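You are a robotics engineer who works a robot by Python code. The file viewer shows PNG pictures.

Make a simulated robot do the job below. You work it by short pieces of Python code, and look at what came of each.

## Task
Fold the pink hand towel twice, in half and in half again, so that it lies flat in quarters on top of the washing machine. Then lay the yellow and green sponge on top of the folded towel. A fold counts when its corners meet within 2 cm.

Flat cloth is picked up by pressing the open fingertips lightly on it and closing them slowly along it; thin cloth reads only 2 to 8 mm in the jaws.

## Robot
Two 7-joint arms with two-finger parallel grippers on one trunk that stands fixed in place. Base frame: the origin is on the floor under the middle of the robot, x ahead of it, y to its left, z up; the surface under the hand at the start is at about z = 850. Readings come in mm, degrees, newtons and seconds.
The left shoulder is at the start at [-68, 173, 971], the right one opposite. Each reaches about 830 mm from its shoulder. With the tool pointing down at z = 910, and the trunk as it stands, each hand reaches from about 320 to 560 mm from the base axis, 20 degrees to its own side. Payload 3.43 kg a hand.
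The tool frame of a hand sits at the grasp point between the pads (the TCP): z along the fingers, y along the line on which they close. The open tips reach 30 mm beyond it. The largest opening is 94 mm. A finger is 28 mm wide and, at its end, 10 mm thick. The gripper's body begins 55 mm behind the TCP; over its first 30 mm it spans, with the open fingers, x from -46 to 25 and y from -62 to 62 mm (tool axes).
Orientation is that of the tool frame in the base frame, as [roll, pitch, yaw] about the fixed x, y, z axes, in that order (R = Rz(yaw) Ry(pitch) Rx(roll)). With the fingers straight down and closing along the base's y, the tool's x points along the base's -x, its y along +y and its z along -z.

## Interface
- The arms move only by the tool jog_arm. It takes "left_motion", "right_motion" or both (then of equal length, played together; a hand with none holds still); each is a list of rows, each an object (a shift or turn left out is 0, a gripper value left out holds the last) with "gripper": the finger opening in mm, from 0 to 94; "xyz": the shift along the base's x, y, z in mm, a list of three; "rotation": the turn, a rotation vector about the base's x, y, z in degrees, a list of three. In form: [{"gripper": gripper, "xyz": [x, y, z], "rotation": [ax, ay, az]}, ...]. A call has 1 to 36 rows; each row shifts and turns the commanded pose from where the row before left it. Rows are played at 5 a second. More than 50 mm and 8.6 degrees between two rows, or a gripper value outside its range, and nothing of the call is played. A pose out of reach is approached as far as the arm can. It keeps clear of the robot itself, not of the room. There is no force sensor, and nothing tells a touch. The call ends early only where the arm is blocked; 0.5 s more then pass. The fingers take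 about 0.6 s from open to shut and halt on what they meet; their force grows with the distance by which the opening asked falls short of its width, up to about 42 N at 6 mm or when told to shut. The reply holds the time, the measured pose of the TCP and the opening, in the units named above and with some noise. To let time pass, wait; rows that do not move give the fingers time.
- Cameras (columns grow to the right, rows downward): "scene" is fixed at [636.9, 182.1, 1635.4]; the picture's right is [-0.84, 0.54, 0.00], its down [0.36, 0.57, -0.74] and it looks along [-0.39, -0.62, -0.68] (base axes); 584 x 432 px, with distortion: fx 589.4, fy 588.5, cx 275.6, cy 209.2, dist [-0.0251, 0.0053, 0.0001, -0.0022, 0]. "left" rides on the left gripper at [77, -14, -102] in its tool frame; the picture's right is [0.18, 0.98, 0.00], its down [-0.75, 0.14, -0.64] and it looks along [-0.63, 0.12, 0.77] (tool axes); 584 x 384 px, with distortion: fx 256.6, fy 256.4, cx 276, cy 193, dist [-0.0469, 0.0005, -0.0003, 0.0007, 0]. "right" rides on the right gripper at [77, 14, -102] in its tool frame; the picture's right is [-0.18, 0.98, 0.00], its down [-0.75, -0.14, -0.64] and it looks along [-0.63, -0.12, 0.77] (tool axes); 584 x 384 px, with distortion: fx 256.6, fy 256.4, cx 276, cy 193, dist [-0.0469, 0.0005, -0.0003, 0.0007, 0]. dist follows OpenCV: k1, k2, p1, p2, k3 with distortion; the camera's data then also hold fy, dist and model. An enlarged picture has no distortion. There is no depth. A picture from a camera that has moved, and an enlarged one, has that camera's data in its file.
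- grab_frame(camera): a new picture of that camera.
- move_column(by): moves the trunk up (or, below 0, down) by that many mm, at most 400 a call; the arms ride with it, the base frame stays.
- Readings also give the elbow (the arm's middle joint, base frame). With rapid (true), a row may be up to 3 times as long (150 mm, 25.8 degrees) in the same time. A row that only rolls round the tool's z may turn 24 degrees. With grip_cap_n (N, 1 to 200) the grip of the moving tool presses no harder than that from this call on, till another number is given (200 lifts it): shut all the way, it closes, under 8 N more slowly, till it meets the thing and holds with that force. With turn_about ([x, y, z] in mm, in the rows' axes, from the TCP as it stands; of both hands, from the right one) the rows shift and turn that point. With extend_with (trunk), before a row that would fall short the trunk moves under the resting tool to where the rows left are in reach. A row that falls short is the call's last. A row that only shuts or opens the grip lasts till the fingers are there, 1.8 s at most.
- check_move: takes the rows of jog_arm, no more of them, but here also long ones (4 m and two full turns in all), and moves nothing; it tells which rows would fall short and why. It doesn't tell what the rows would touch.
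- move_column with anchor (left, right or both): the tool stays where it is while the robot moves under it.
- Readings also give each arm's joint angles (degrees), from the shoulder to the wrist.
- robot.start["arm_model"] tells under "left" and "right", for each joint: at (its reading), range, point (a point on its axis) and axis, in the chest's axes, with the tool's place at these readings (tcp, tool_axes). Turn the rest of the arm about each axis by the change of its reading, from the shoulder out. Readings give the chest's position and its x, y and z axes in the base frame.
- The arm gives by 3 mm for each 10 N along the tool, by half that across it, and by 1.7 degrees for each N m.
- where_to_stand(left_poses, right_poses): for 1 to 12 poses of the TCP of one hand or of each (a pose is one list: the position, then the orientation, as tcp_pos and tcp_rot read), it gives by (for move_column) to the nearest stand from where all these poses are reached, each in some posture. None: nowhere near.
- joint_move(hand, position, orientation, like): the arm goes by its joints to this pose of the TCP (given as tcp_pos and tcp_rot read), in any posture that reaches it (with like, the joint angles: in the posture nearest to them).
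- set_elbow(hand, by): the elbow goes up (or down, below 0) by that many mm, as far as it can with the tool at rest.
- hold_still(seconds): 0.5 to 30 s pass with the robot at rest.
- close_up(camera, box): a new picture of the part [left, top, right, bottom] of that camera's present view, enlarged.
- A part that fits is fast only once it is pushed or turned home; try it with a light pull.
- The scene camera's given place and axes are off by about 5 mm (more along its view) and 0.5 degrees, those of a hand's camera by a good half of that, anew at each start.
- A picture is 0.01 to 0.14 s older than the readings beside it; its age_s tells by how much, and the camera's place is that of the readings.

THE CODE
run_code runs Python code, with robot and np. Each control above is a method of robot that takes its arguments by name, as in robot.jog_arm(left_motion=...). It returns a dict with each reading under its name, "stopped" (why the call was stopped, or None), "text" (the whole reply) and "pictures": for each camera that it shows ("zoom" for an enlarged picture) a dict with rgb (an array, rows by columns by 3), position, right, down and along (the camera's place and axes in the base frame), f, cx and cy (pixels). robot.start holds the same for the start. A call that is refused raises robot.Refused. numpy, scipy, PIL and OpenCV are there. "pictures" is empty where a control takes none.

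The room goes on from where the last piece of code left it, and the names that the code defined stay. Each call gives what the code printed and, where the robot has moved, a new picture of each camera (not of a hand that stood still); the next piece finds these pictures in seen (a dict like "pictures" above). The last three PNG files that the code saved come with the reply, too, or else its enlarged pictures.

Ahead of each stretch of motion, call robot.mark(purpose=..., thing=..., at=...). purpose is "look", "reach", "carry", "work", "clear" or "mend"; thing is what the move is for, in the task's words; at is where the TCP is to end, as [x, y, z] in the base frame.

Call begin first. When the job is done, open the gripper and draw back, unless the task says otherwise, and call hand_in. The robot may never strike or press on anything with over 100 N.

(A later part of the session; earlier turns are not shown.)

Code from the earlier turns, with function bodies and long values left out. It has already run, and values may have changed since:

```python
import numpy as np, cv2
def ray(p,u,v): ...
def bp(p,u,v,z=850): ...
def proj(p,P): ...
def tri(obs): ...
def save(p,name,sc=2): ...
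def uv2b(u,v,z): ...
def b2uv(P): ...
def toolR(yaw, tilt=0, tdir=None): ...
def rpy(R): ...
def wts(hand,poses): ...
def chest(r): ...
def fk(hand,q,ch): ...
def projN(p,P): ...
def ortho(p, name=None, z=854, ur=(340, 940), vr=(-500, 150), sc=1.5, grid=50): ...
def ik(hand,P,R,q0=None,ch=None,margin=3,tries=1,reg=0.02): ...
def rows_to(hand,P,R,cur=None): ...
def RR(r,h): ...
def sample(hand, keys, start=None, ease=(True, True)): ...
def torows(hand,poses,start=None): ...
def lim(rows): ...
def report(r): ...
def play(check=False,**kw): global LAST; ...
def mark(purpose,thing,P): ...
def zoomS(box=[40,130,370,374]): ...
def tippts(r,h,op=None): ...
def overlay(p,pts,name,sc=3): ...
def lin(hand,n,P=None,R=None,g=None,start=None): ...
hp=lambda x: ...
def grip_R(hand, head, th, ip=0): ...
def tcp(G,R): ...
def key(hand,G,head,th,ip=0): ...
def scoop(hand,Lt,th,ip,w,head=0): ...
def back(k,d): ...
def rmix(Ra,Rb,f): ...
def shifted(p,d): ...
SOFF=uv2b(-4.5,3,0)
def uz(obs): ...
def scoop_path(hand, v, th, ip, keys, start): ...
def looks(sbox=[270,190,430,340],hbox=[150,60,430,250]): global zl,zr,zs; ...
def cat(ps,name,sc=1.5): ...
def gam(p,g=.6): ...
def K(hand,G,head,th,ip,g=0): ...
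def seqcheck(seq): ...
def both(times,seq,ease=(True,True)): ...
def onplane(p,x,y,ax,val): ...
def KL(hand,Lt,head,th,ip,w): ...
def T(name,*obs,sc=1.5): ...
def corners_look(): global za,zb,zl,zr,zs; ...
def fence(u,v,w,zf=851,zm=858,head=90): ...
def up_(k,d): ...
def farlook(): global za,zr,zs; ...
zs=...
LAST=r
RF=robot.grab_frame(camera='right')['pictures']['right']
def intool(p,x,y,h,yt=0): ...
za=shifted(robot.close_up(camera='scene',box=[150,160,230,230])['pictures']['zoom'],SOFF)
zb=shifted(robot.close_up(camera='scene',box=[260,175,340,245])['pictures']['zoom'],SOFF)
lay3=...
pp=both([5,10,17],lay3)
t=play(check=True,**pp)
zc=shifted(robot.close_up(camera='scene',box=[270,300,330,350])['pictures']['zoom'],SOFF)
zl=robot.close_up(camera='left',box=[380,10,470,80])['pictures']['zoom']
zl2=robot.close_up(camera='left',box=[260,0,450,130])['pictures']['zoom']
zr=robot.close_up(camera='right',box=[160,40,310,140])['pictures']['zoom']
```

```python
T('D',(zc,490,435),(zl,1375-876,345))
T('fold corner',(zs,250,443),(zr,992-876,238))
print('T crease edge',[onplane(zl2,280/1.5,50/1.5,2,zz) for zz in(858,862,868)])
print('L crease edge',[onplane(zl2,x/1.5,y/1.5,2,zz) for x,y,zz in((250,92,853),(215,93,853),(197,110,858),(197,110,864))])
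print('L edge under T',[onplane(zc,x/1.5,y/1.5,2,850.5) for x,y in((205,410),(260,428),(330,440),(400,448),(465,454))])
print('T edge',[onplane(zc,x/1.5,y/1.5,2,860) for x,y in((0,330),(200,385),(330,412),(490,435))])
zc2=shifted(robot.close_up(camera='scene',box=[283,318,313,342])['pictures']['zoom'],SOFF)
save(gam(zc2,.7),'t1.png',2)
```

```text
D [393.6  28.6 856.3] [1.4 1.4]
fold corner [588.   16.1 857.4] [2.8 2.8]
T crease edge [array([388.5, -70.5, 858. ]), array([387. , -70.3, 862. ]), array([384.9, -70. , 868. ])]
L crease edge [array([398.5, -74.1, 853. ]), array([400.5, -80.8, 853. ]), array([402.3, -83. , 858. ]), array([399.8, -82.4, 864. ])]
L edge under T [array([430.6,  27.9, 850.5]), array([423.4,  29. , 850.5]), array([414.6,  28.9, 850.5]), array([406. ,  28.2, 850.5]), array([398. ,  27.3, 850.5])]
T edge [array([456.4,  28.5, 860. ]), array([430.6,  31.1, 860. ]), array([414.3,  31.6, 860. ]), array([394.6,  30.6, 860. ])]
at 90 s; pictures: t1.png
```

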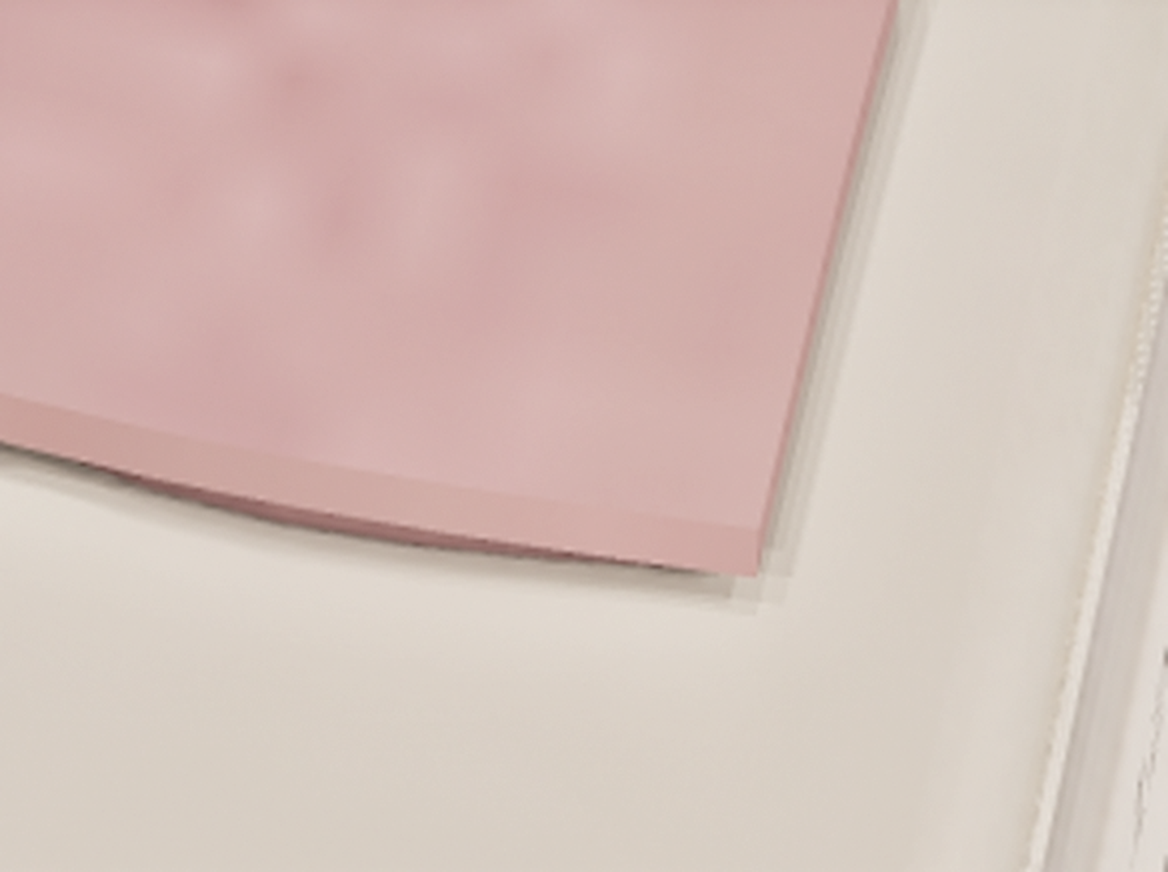

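```python
lay4=[(((418,-93,959),90,-16,16),((566,-100,957),90,-8,0)),
      (((415,-50,943),90,-32,13),((566,-59,941),90,-22,0)),
      (((413,-8,896),90,-46,11),((566,-19,897),90,-38,-2))]
pp=both([5,11,18],lay4)
t=play(check=True,**pp)
def sidelook():
    global zs,zl,zr
    zs=shifted(robot.close_up(camera='scene',box=[170,220,350,360])['pictures']['zoom'],SOFF)
    zl=robot.close_up(camera='left',box=[120,10,420,230])['pictures']['zoom']
    zr=robot.close_up(camera='right',box=[160,30,460,250])['pictures']['zoom']
    save(zs,'t1.png',1.5);cat([zl,gam(zr,.8)],'t2.png');ortho(zs,'t3.png',z=860,ur=(360,660),vr=(-150,100),sc=3,grid=20)
if 'every' in t:
    mark('work','pink hand towel',pp['right'][-1][0])
    r=play(**pp);sidelook()
```

```text
{'left_motion': (18, (np.float64(13.3), np.float64(3.2))), 'right_motion': (18, (np.float64(12.9), np.float64(3.1)))}
every row is in reach
{'left_motion': (18, (np.float64(13.3), np.float64(3.2))), 'right_motion': (18, (np.float64(12.9), np.float64(3.1)))}
left uvz [409.1  13.1 917.9] err [ 1.8 -0.1  1.4] rot err [-0.  -0.1 -0.2] open 7.5 q [-19.3, 60.5, 41.7, 67.9, -12.5, 56.8, 7.3] elb [  83.3  233.9 1090.3]
right uvz [567.4  -3.4 921.8] err [ 0.3 -2.9  1.2] rot err [-0.  -0.1 -0.4] open 7.8 q [-6.8, 44.4, -32.2, 51.1, -26.4, 95.5, -148.1] elb [ 312.2  -17.9 1127.7]
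t 93.5 stopped None chest [-97.8, 0.5, 976.3]
at 94 s; pictures: scene, right, left, t1.png, t2.png, t3.png
```

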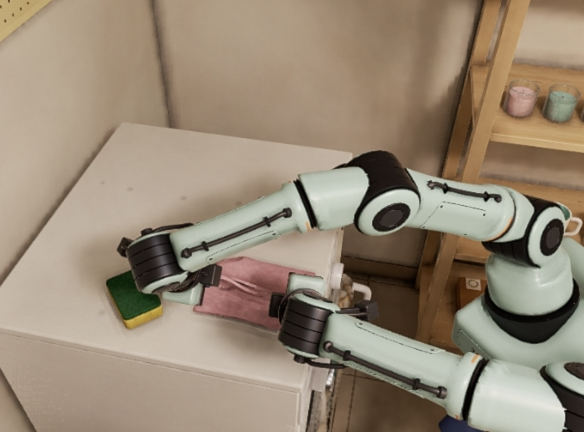

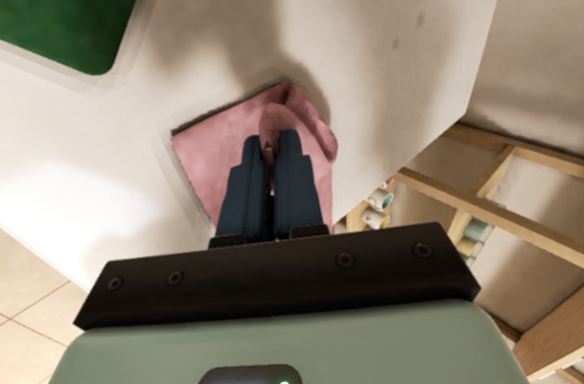

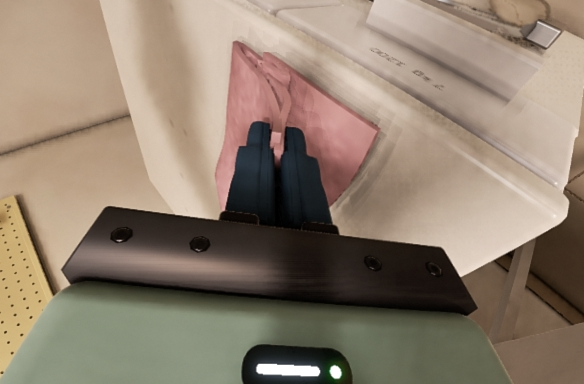

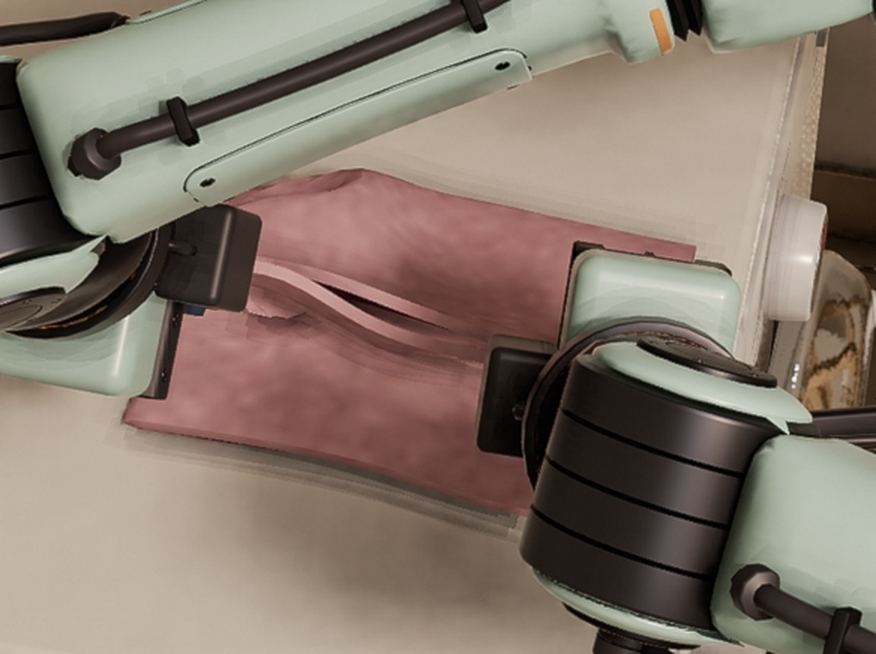

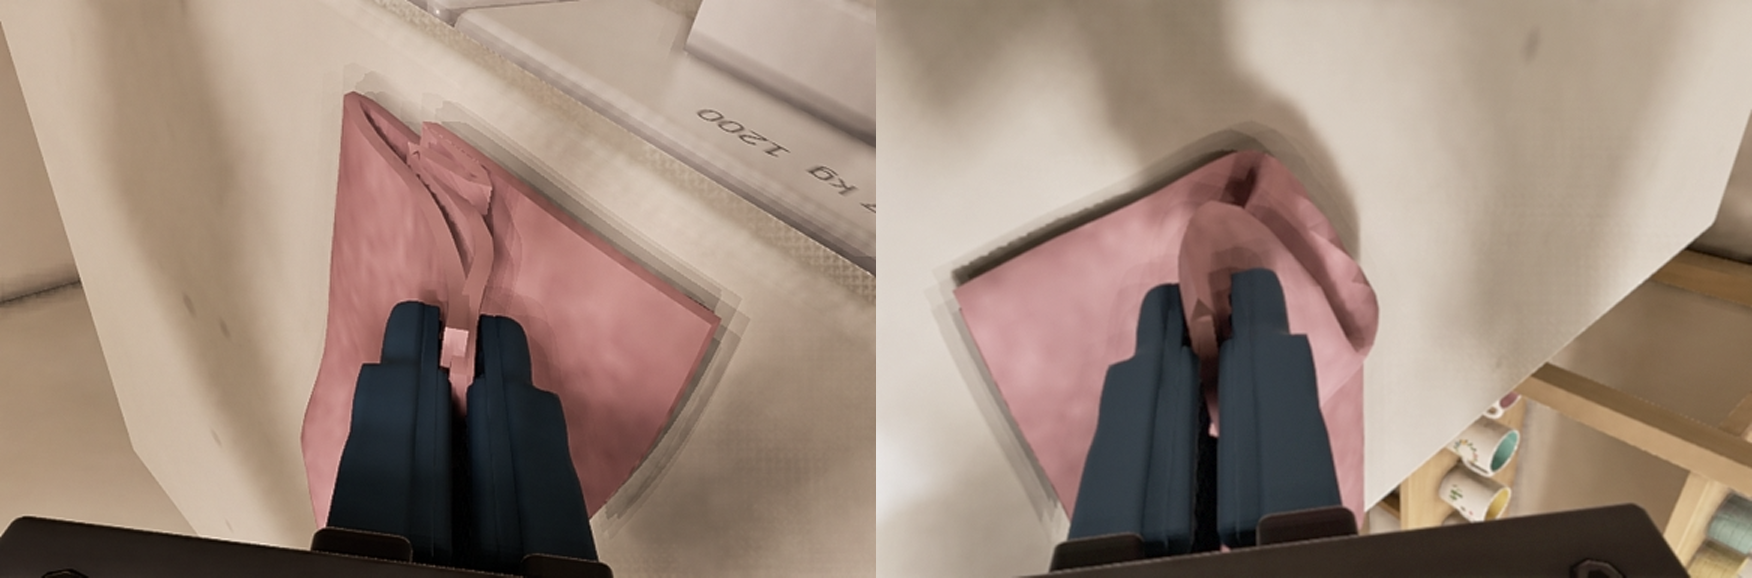

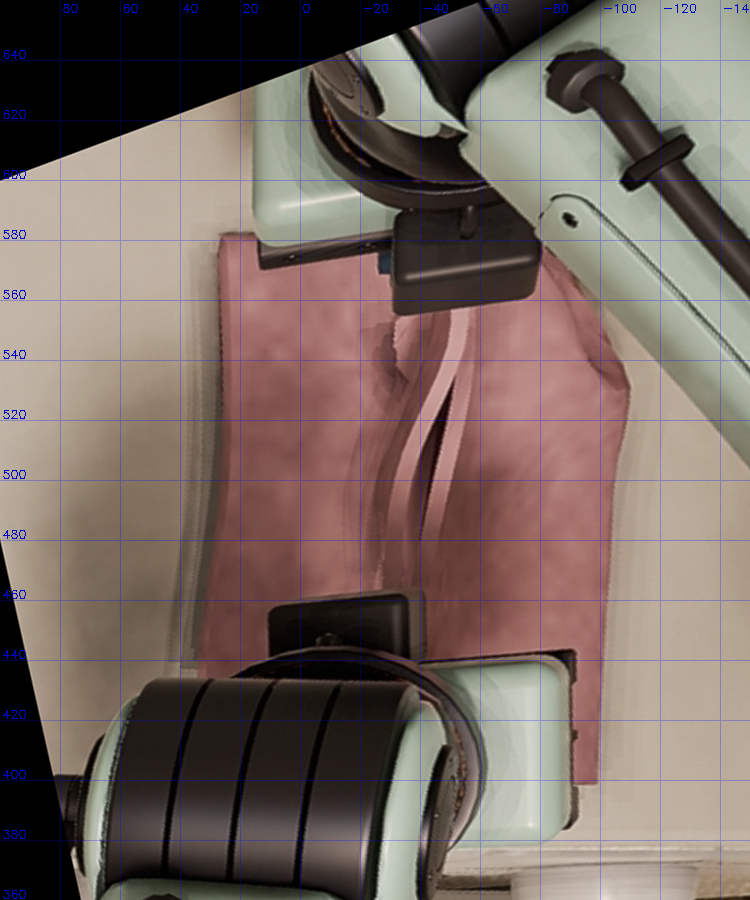

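```python
zl=robot.close_up(camera='left',box=[215,25,335,145])['pictures']['zoom']
zr=robot.close_up(camera='right',box=[235,65,355,185])['pictures']['zoom']
save(gam(zl,.8),'t1.png',2.5);save(gam(zr,.65),'t2.png',2.5)
za=shifted(robot.close_up(camera='scene',box=[200,245,280,305])['pictures']['zoom'],SOFF);save(gam(za,.7),'t3.png',2)
```

```text
at 94 s; pictures: t1.png, t2.png, t3.png
```

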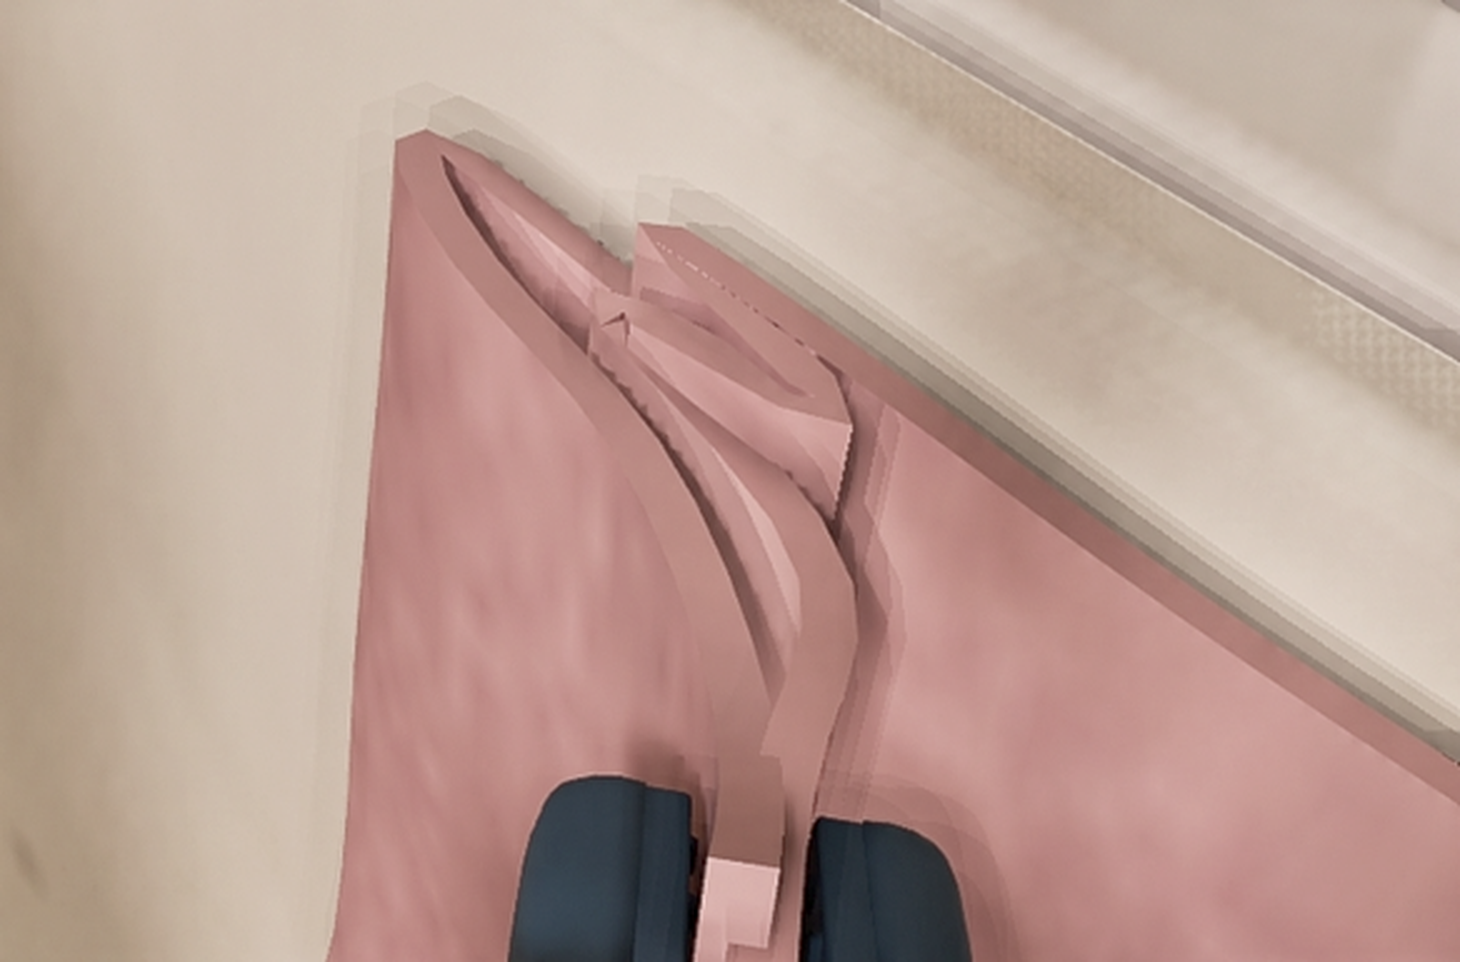

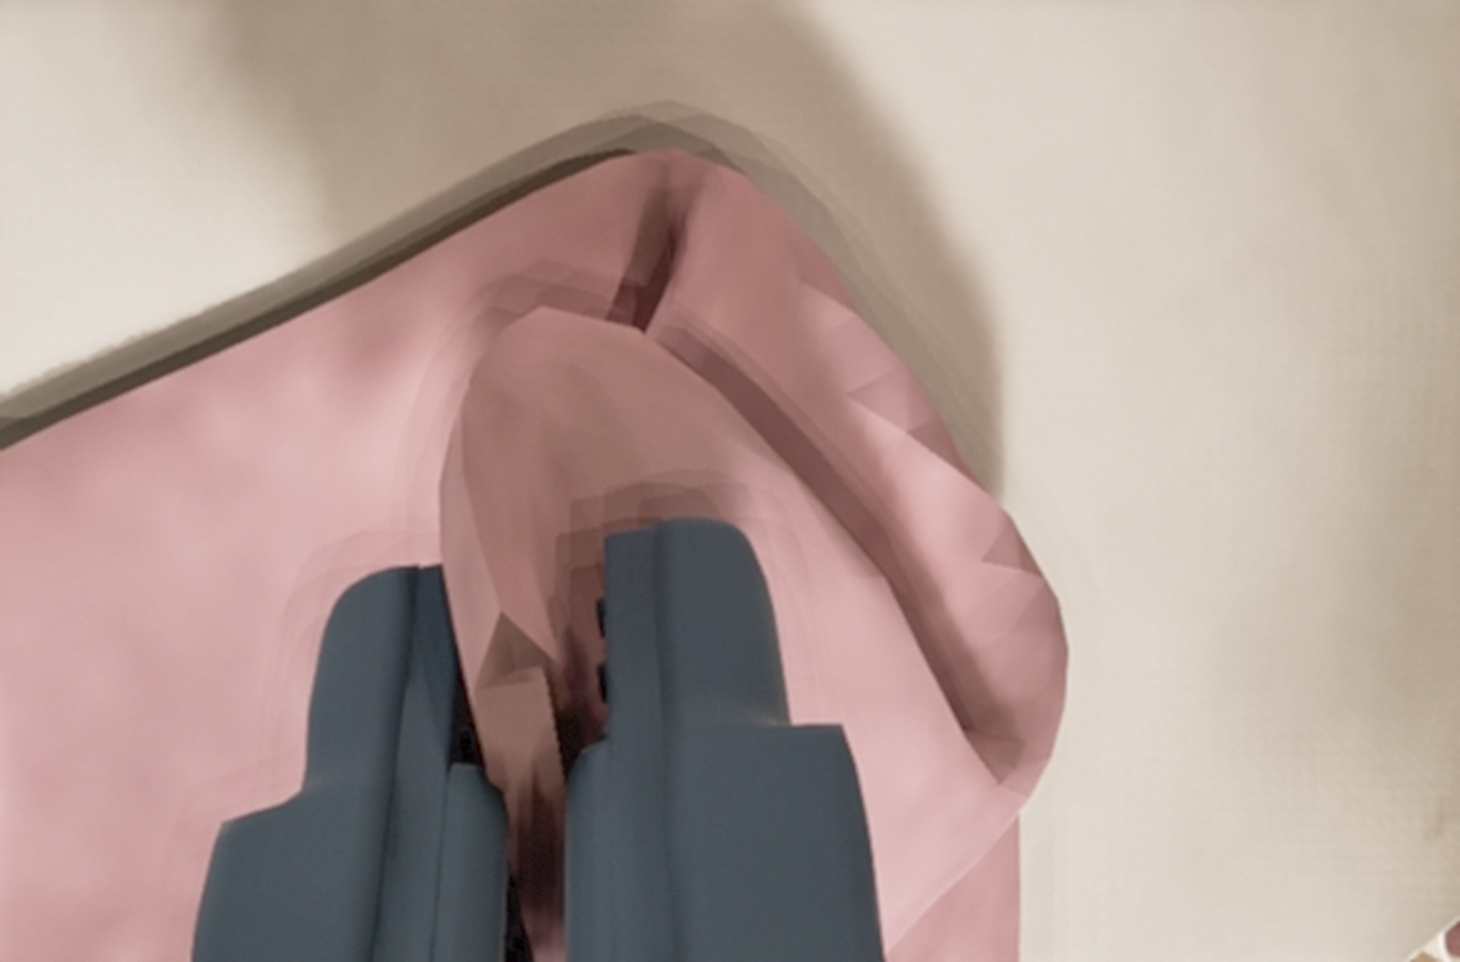

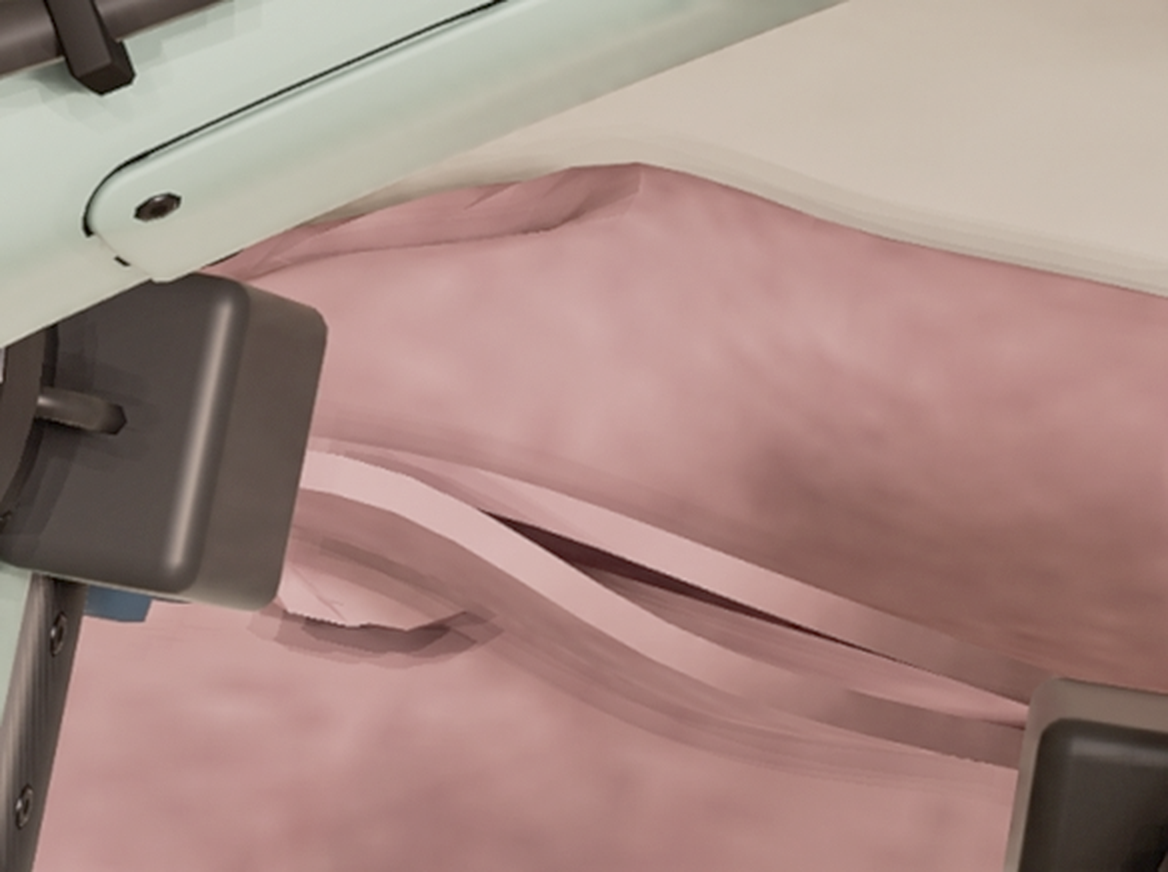

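```python
re1=[(((415,12,985),90,-46,18),((566,-2,990),90,-18,2)),
     (((418,60,1102),90,-42,26),((566,36,1108),90,10,8))]
re2=[(((418,36,1072),90,-42,24),((566,14,1078),90,10,6)),
     (((418,-40,1020),90,-38,20),((566,-60,1024),90,8,3)),
     (((418,-115,968),90,-28,16),((566,-130,970),90,8,0)),
     (((418,-178,925),90,-18,15),((566,-188,925),90,10,-3))]
re3=[(((416,-115,960),90,-28,14),((566,-125,960),90,-10,-2)),
     (((414,-55,935),90,-42,12),((566,-65,935),90,-28,-2)),
     (((413,-15,880),90,-50,11),((566,-25,880),90,-42,-3))]
seqcheck(re1+re2+re3)
```

```text
[-19  51  44  70 -11  56  12] 0 [  -8   30  -28   50  -20   95 -153] 0
[-23  43  43  57 -12  66  16] 0 [  -4   21  -22   37   -3   96 -154] 0
[-23  44  43  62 -13  62  17] 0 [  -2   17  -22   49   -3   90 -157] 0
[-31  48  39  67 -17  57  22] 0 [   4   11  -25   64   -1   83 -166] 0
[-45  55  32  63 -25  58  30] 0 [  58   11   28   72   -9   78 -169] 0
[-58  64  25  54 -32  62  37] 0 [  89   22   62   73  -21   78 -169] 0
[-45  56  32  62 -25  60  29] 0 [  62   22   56   68  -43   92 -148] 0
[-27  57  41  68 -16  56  17] 0 [  37   34   46   61  -62  106 -135] 0
[-16  64  45  70 -13  54   7] 0 [  20   47   29   49  -68  112 -134] 0
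{'left_motion': (9, (np.float64(125.7), np.float64(14.1))), 'right_motion': (9, (np.float64(121.1), np.float64(28.6)))}
every row is in reach
at 94 s; pictures: scene
```

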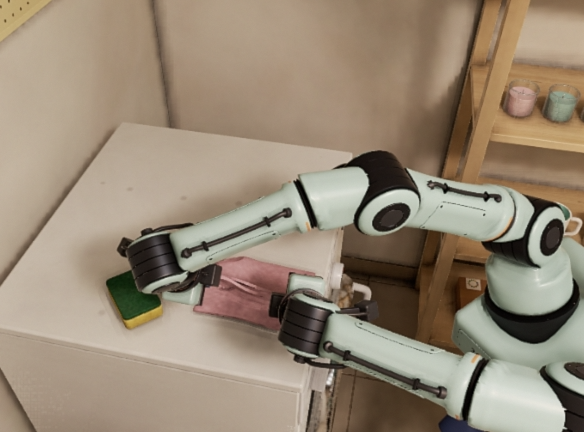

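```python
pp=both([7,17],re1)
t=play(check=True,**pp)
if 'every' in t:
    mark('mend','pink hand towel',pp['right'][-1][0])
    r=play(**pp);looks([140,150,380,370],[0,0,584,384])
```

```text
{'left_motion': (17, (np.float64(17.2), np.float64(1.3))), 'right_motion': (17, (np.float64(18.7), np.float64(3.9)))}
every row is in reach
{'left_motion': (17, (np.float64(17.2), np.float64(1.3))), 'right_motion': (17, (np.float64(18.7), np.float64(3.9)))}
left uvz [ 405.6   76.4 1123.1] err [ 0.7 -1.7  1.1] rot err [-0.2 -0.  -0.2] open 7.2 q [-23.9, 42.8, 42.0, 56.5, -11.1, 66.5, 15.2] elb [  29.1  222.7 1181.1]
right uvz [ 559.7   30.5 1136.9] err [-2.1 -0.3 -0.4] rot err [-0.   0.3  0.1] open 7.8 q [-3.0, 20.8, -20.0, 37.9, -4.2, 96.4, -154.0] elb [ 280.5 -110.7 1214.2]
t 97.6 stopped None chest [-97.8, 0.5, 976.3]
at 99 s; pictures: scene, right, left, t1.png, t2.png
```

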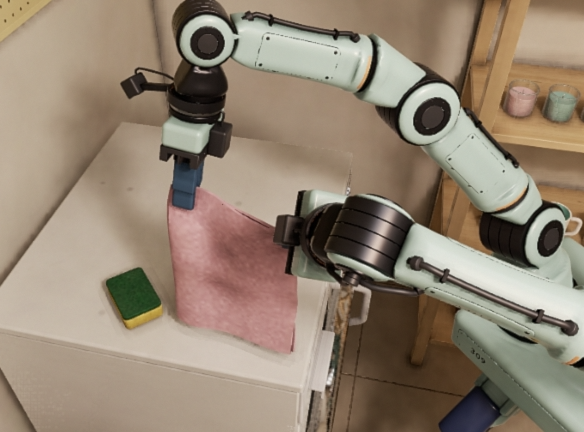

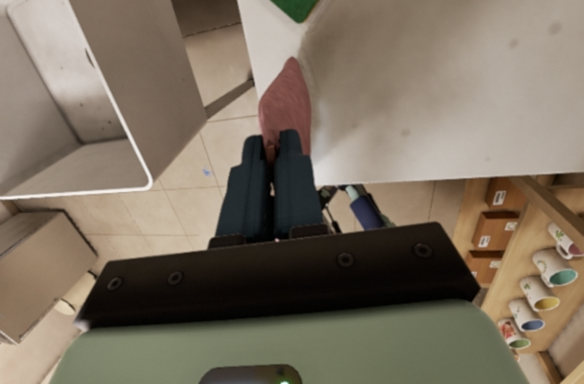

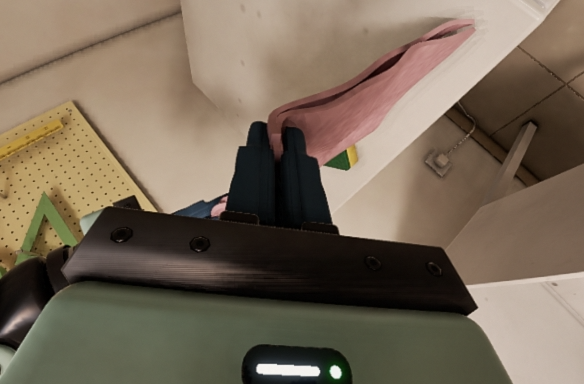

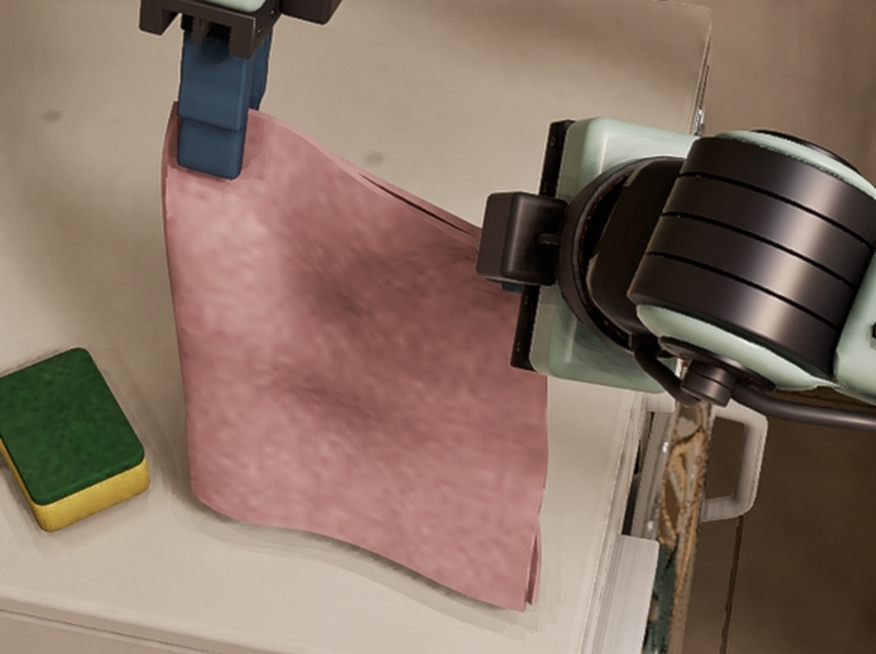

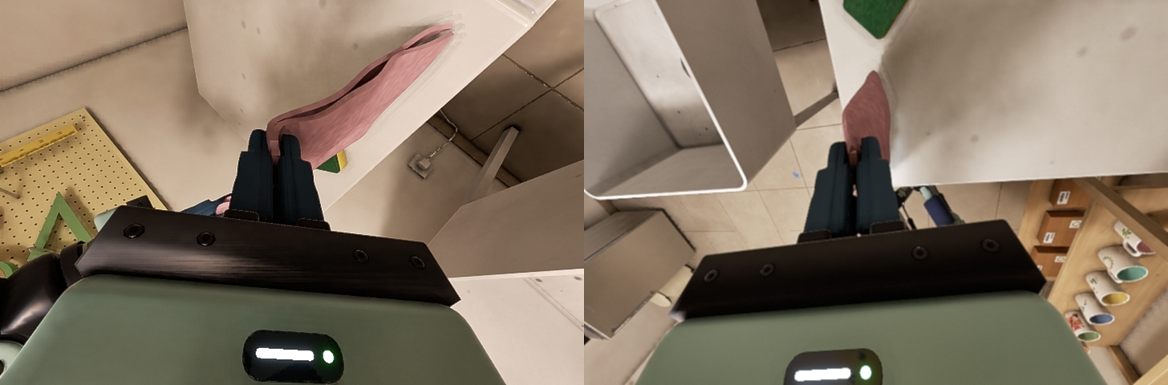

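```python
T('D',(zs,522,610),(zl,453*1.5,33*1.5));T('fold corner',(zs,198,503),(zr,(875-584)*1.5,71*1.5))
re2=[(((418,32,1078),90,-42,24),((566,10,1084),90,10,6)),
     (((418,-42,1024),90,-38,20),((566,-60,1028),90,8,3)),
     (((418,-115,970),90,-28,16),((566,-128,972),90,8,0)),
     (((418,-175,925),90,-18,15),((566,-183,925),90,10,-3))]
pp=both([5,11,17,25],re2)
t=play(check=True,**pp)
if 'every' in t:
    mark('mend','pink hand towel',pp['right'][-1][0])
    r=play(**pp);looks([150,170,370,360],[0,0,584,384]);ortho(zs,'t3.png',z=860,ur=(360,660),vr=(-200,100),sc=3,grid=20)
```

```text
D [412.5  65.1 843.6] [0.3 0.3]
fold corner [594.1  53.2 867.3] [0.1 0.1]
{'left_motion': (25, (np.float64(16.9), np.float64(2.1))), 'right_motion': (25, (np.float64(16.4), np.float64(0.7)))}
every row is in reach
{'left_motion': (25, (np.float64(16.9), np.float64(2.1))), 'right_motion': (25, (np.float64(16.4), np.float64(0.7)))}
left uvz [ 408.8 -165.7  951.3] err [-1.4  0.3 -1.3] rot err [-0.1  0.3 -0. ] open 7.2 q [-57.6, 63.0, 24.2, 55.9, -30.6, 60.6, 36.9] elb [ 101.5   59.6 1144.2]
right uvz [ 567.6 -191.8  954.7] err [ 0.  -3.6  0.2] rot err [-0.1 -0.1 -0.1] open 8.1 q [81.5, 18.1, 49.4, 73.6, -14.1, 76.4, -173.1] elb [ 284.  -264.  1201.7]
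t 103.9 stopped None chest [-97.7, 0.5, 976.8]
at 104 s; pictures: scene, right, left, t1.png, t2.png, t3.png
```

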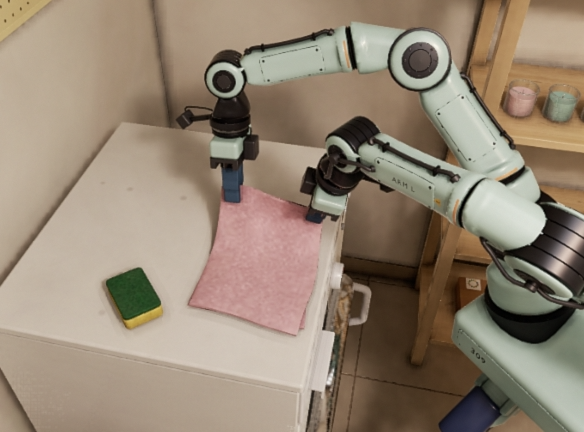

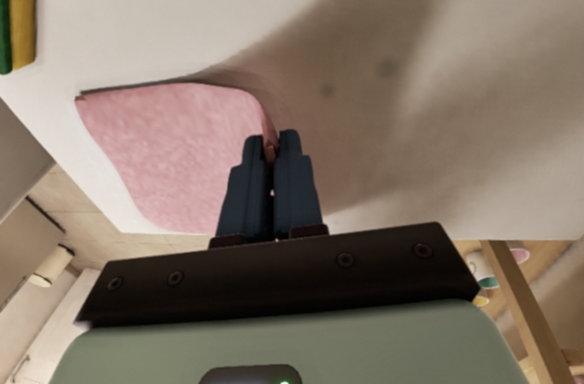

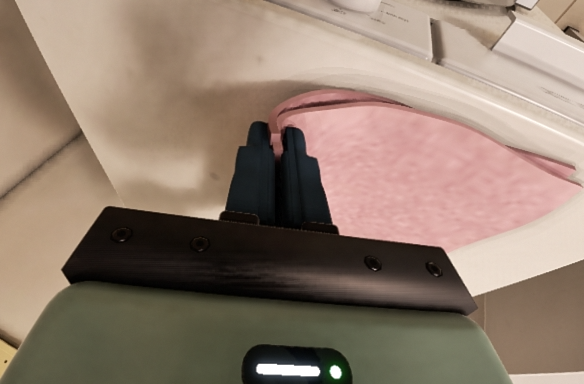

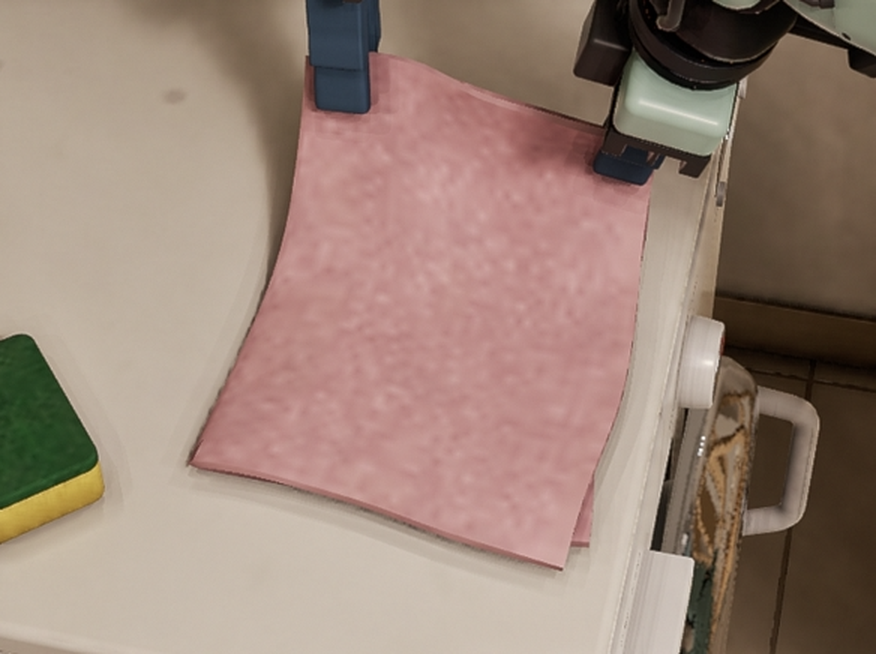

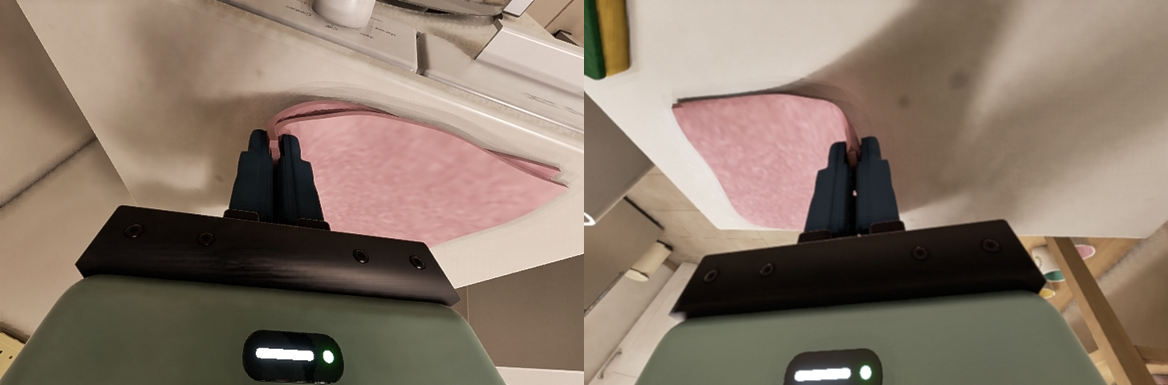

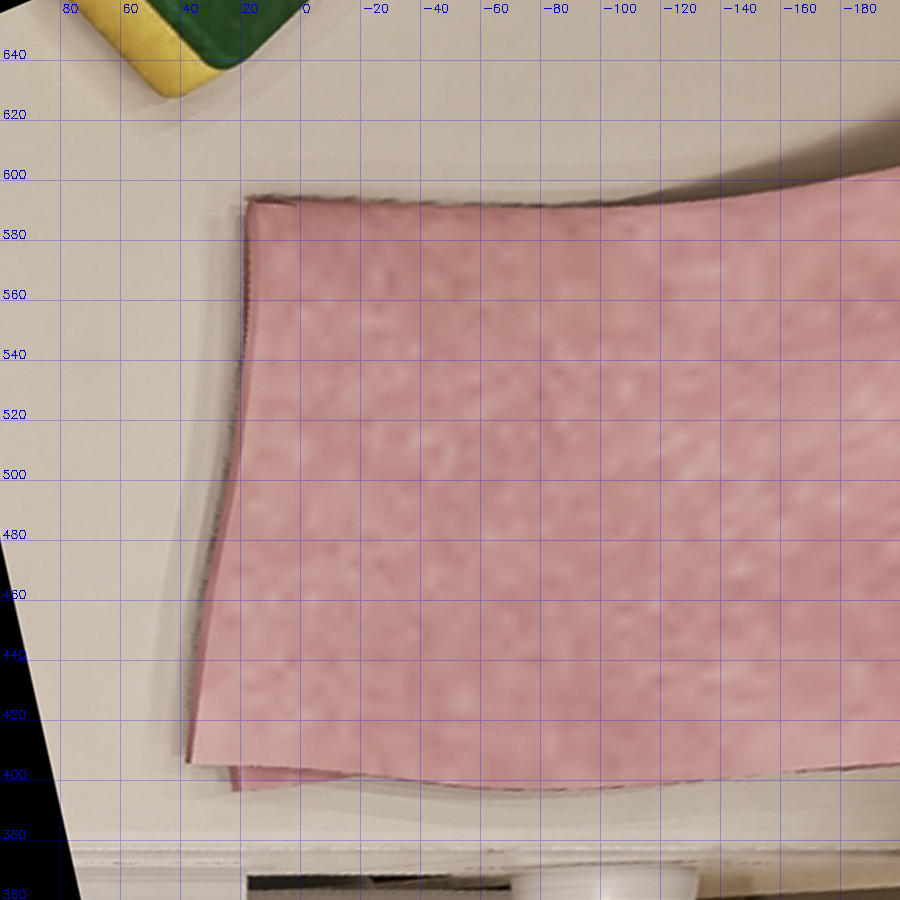

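```python
re1=[(((419,-70,1030),90,-8,21),((566,-76,1030),90,12,2)),
     (((420,34,1114),90,3,25),((566,28,1110),90,14,7))]
pp=both([9,18],re1)
t=play(check=True,**pp)
if 'every' in t:
    mark('mend','pink hand towel',pp['right'][-1][0])
    r=play(**pp);looks([140,150,380,370],[0,0,584,384])
    zc=shifted(robot.close_up(camera='scene',box=[265,305,325,360])['pictures']['zoom'],SOFF);save(zc,'t3.png',1.5)
```

```text
{'left_motion': (18, (np.float64(21.4), np.float64(1.7))), 'right_motion': (18, (np.float64(22.0), np.float64(0.8)))}
every row is in reach
{'left_motion': (18, (np.float64(21.4), np.float64(1.7))), 'right_motion': (18, (np.float64(22.0), np.float64(0.8)))}
left uvz [ 406.9   31.3 1141.2] err [-0.5 -1.3  0. ] rot err [ 0.2 -0.  -0.2] open 7.1 q [-57.9, 48.7, 16.8, 38.2, -39.9, 85.9, 16.0] elb [  59.1   90.1 1200.5]
right uvz [ 562.7   19.  1140.2] err [ 0.4 -1.8  1.3] rot err [ 0.   0.3 -0. ] open 8.1 q [35.5, 22.0, 50.7, 40.4, -34.6, 98.8, -142.6] elb [ 303.6 -159.7 1197.6]
t 108.2 stopped None chest [-97.6, 0.5, 976.8]
at 110 s; pictures: scene, right, left, t1.png, t2.png, t3.png
```

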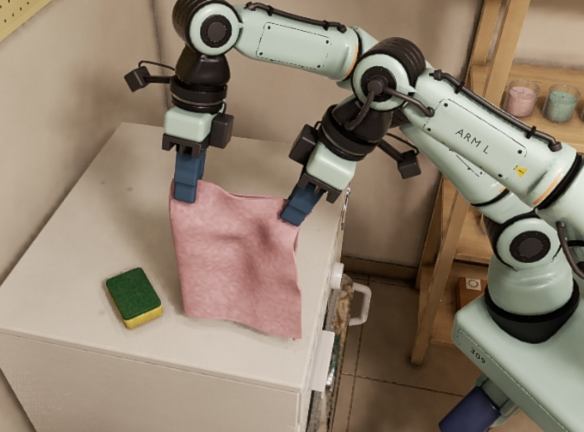

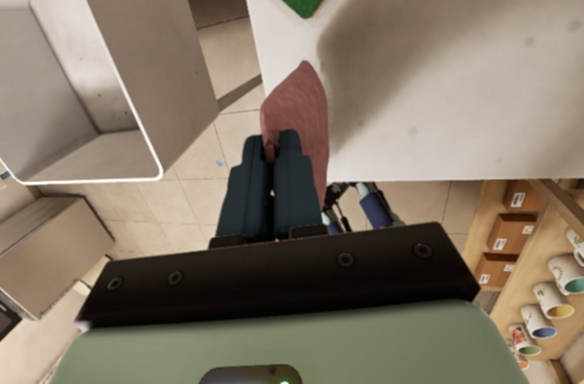

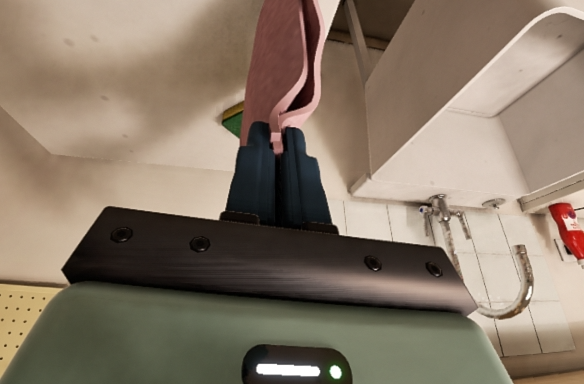

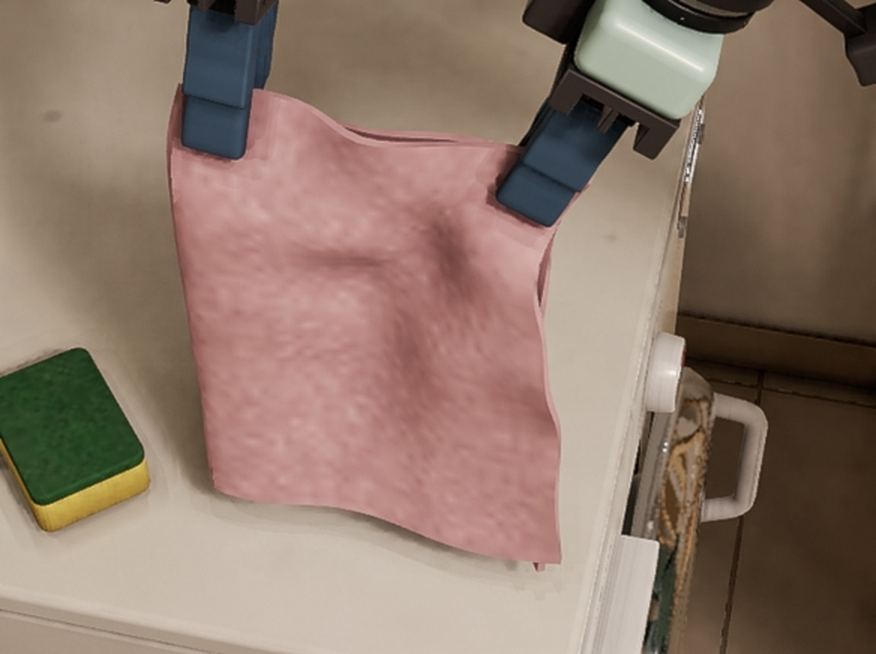

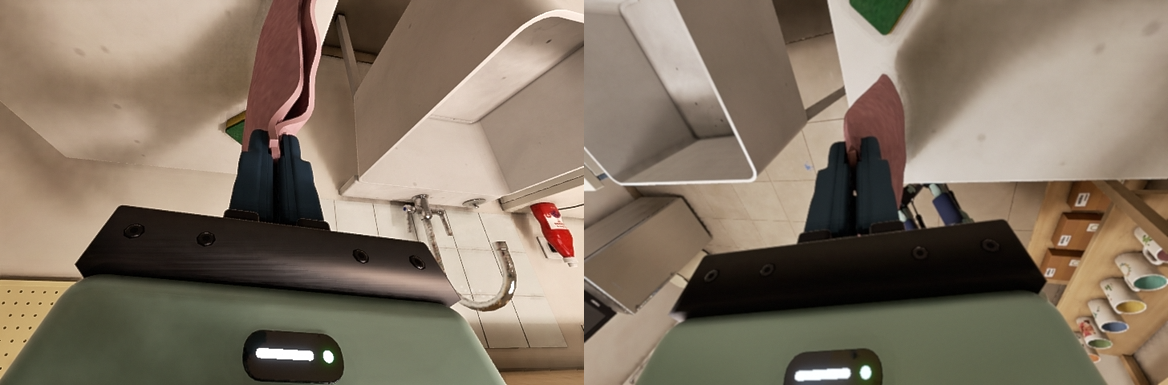

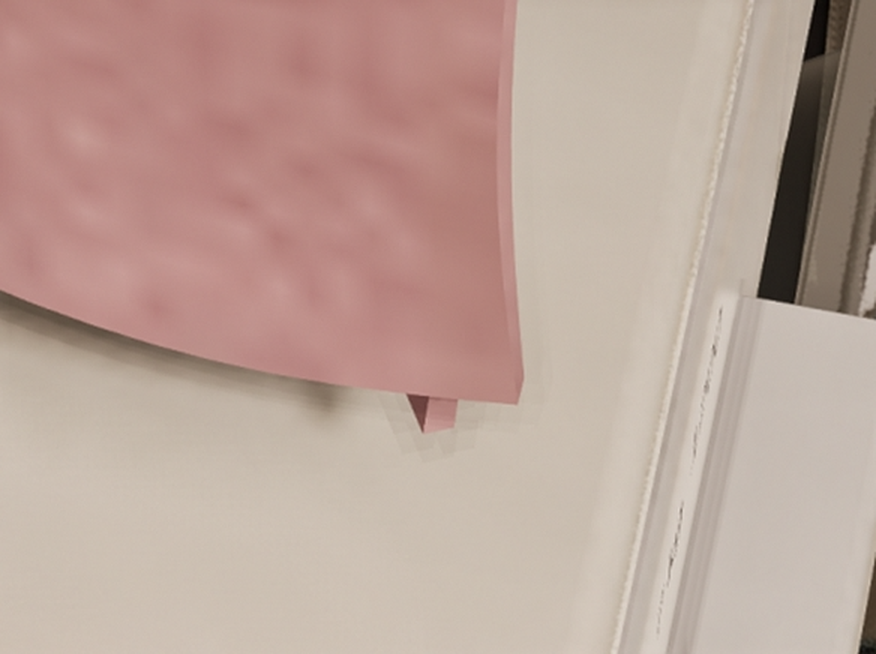

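```python
re2=[(((421,16,1088),90,4,24),((566,10,1086),90,15,5)),
     (((421,-28,1044),90,-2,21),((566,-32,1043),90,12,3)),
     (((420,-105,975),90,-10,17),((566,-110,975),90,10,0)),
     (((418,-172,925),90,-14,15),((566,-178,925),90,10,-3))]
pp=both([5,10,17,25],re2)
t=play(check=True,**pp)
if 'every' in t:
    mark('mend','pink hand towel',pp['right'][-1][0])
    r=play(**pp);looks([150,170,370,360],[0,0,584,384]);ortho(zs,'t3.png',z=860,ur=(360,660),vr=(-200,100),sc=3,grid=20)
```

```text
{'left_motion': (25, (np.float64(15.2), np.float64(1.8))), 'right_motion': (25, (np.float64(15.7), np.float64(0.9)))}
every row is in reach
{'left_motion': (25, (np.float64(15.2), np.float64(1.8))), 'right_motion': (25, (np.float64(15.7), np.float64(0.9)))}
left uvz [ 411.1 -166.7  953.8] err [ 0.9 -1.7  0.7] rot err [-0.  -0.2 -0.2] open 7.0 q [-60.0, 64.3, 23.1, 52.5, -33.3, 64.7, 37.3] elb [ 105.2   42.9 1141.9]
right uvz [ 568.1 -185.7  954.8] err [ 0.5 -2.5  0.3] rot err [ 0.2 -0.2 -0.2] open 8.1 q [81.8, 18.4, 50.8, 73.9, -14.7, 76.4, -172.0] elb [ 284.4 -261.8 1202.8]
t 115.2 stopped None chest [-98.1, 0.8, 977.9]
at 115 s; pictures: scene, right, left, t1.png, t2.png, t3.png
```

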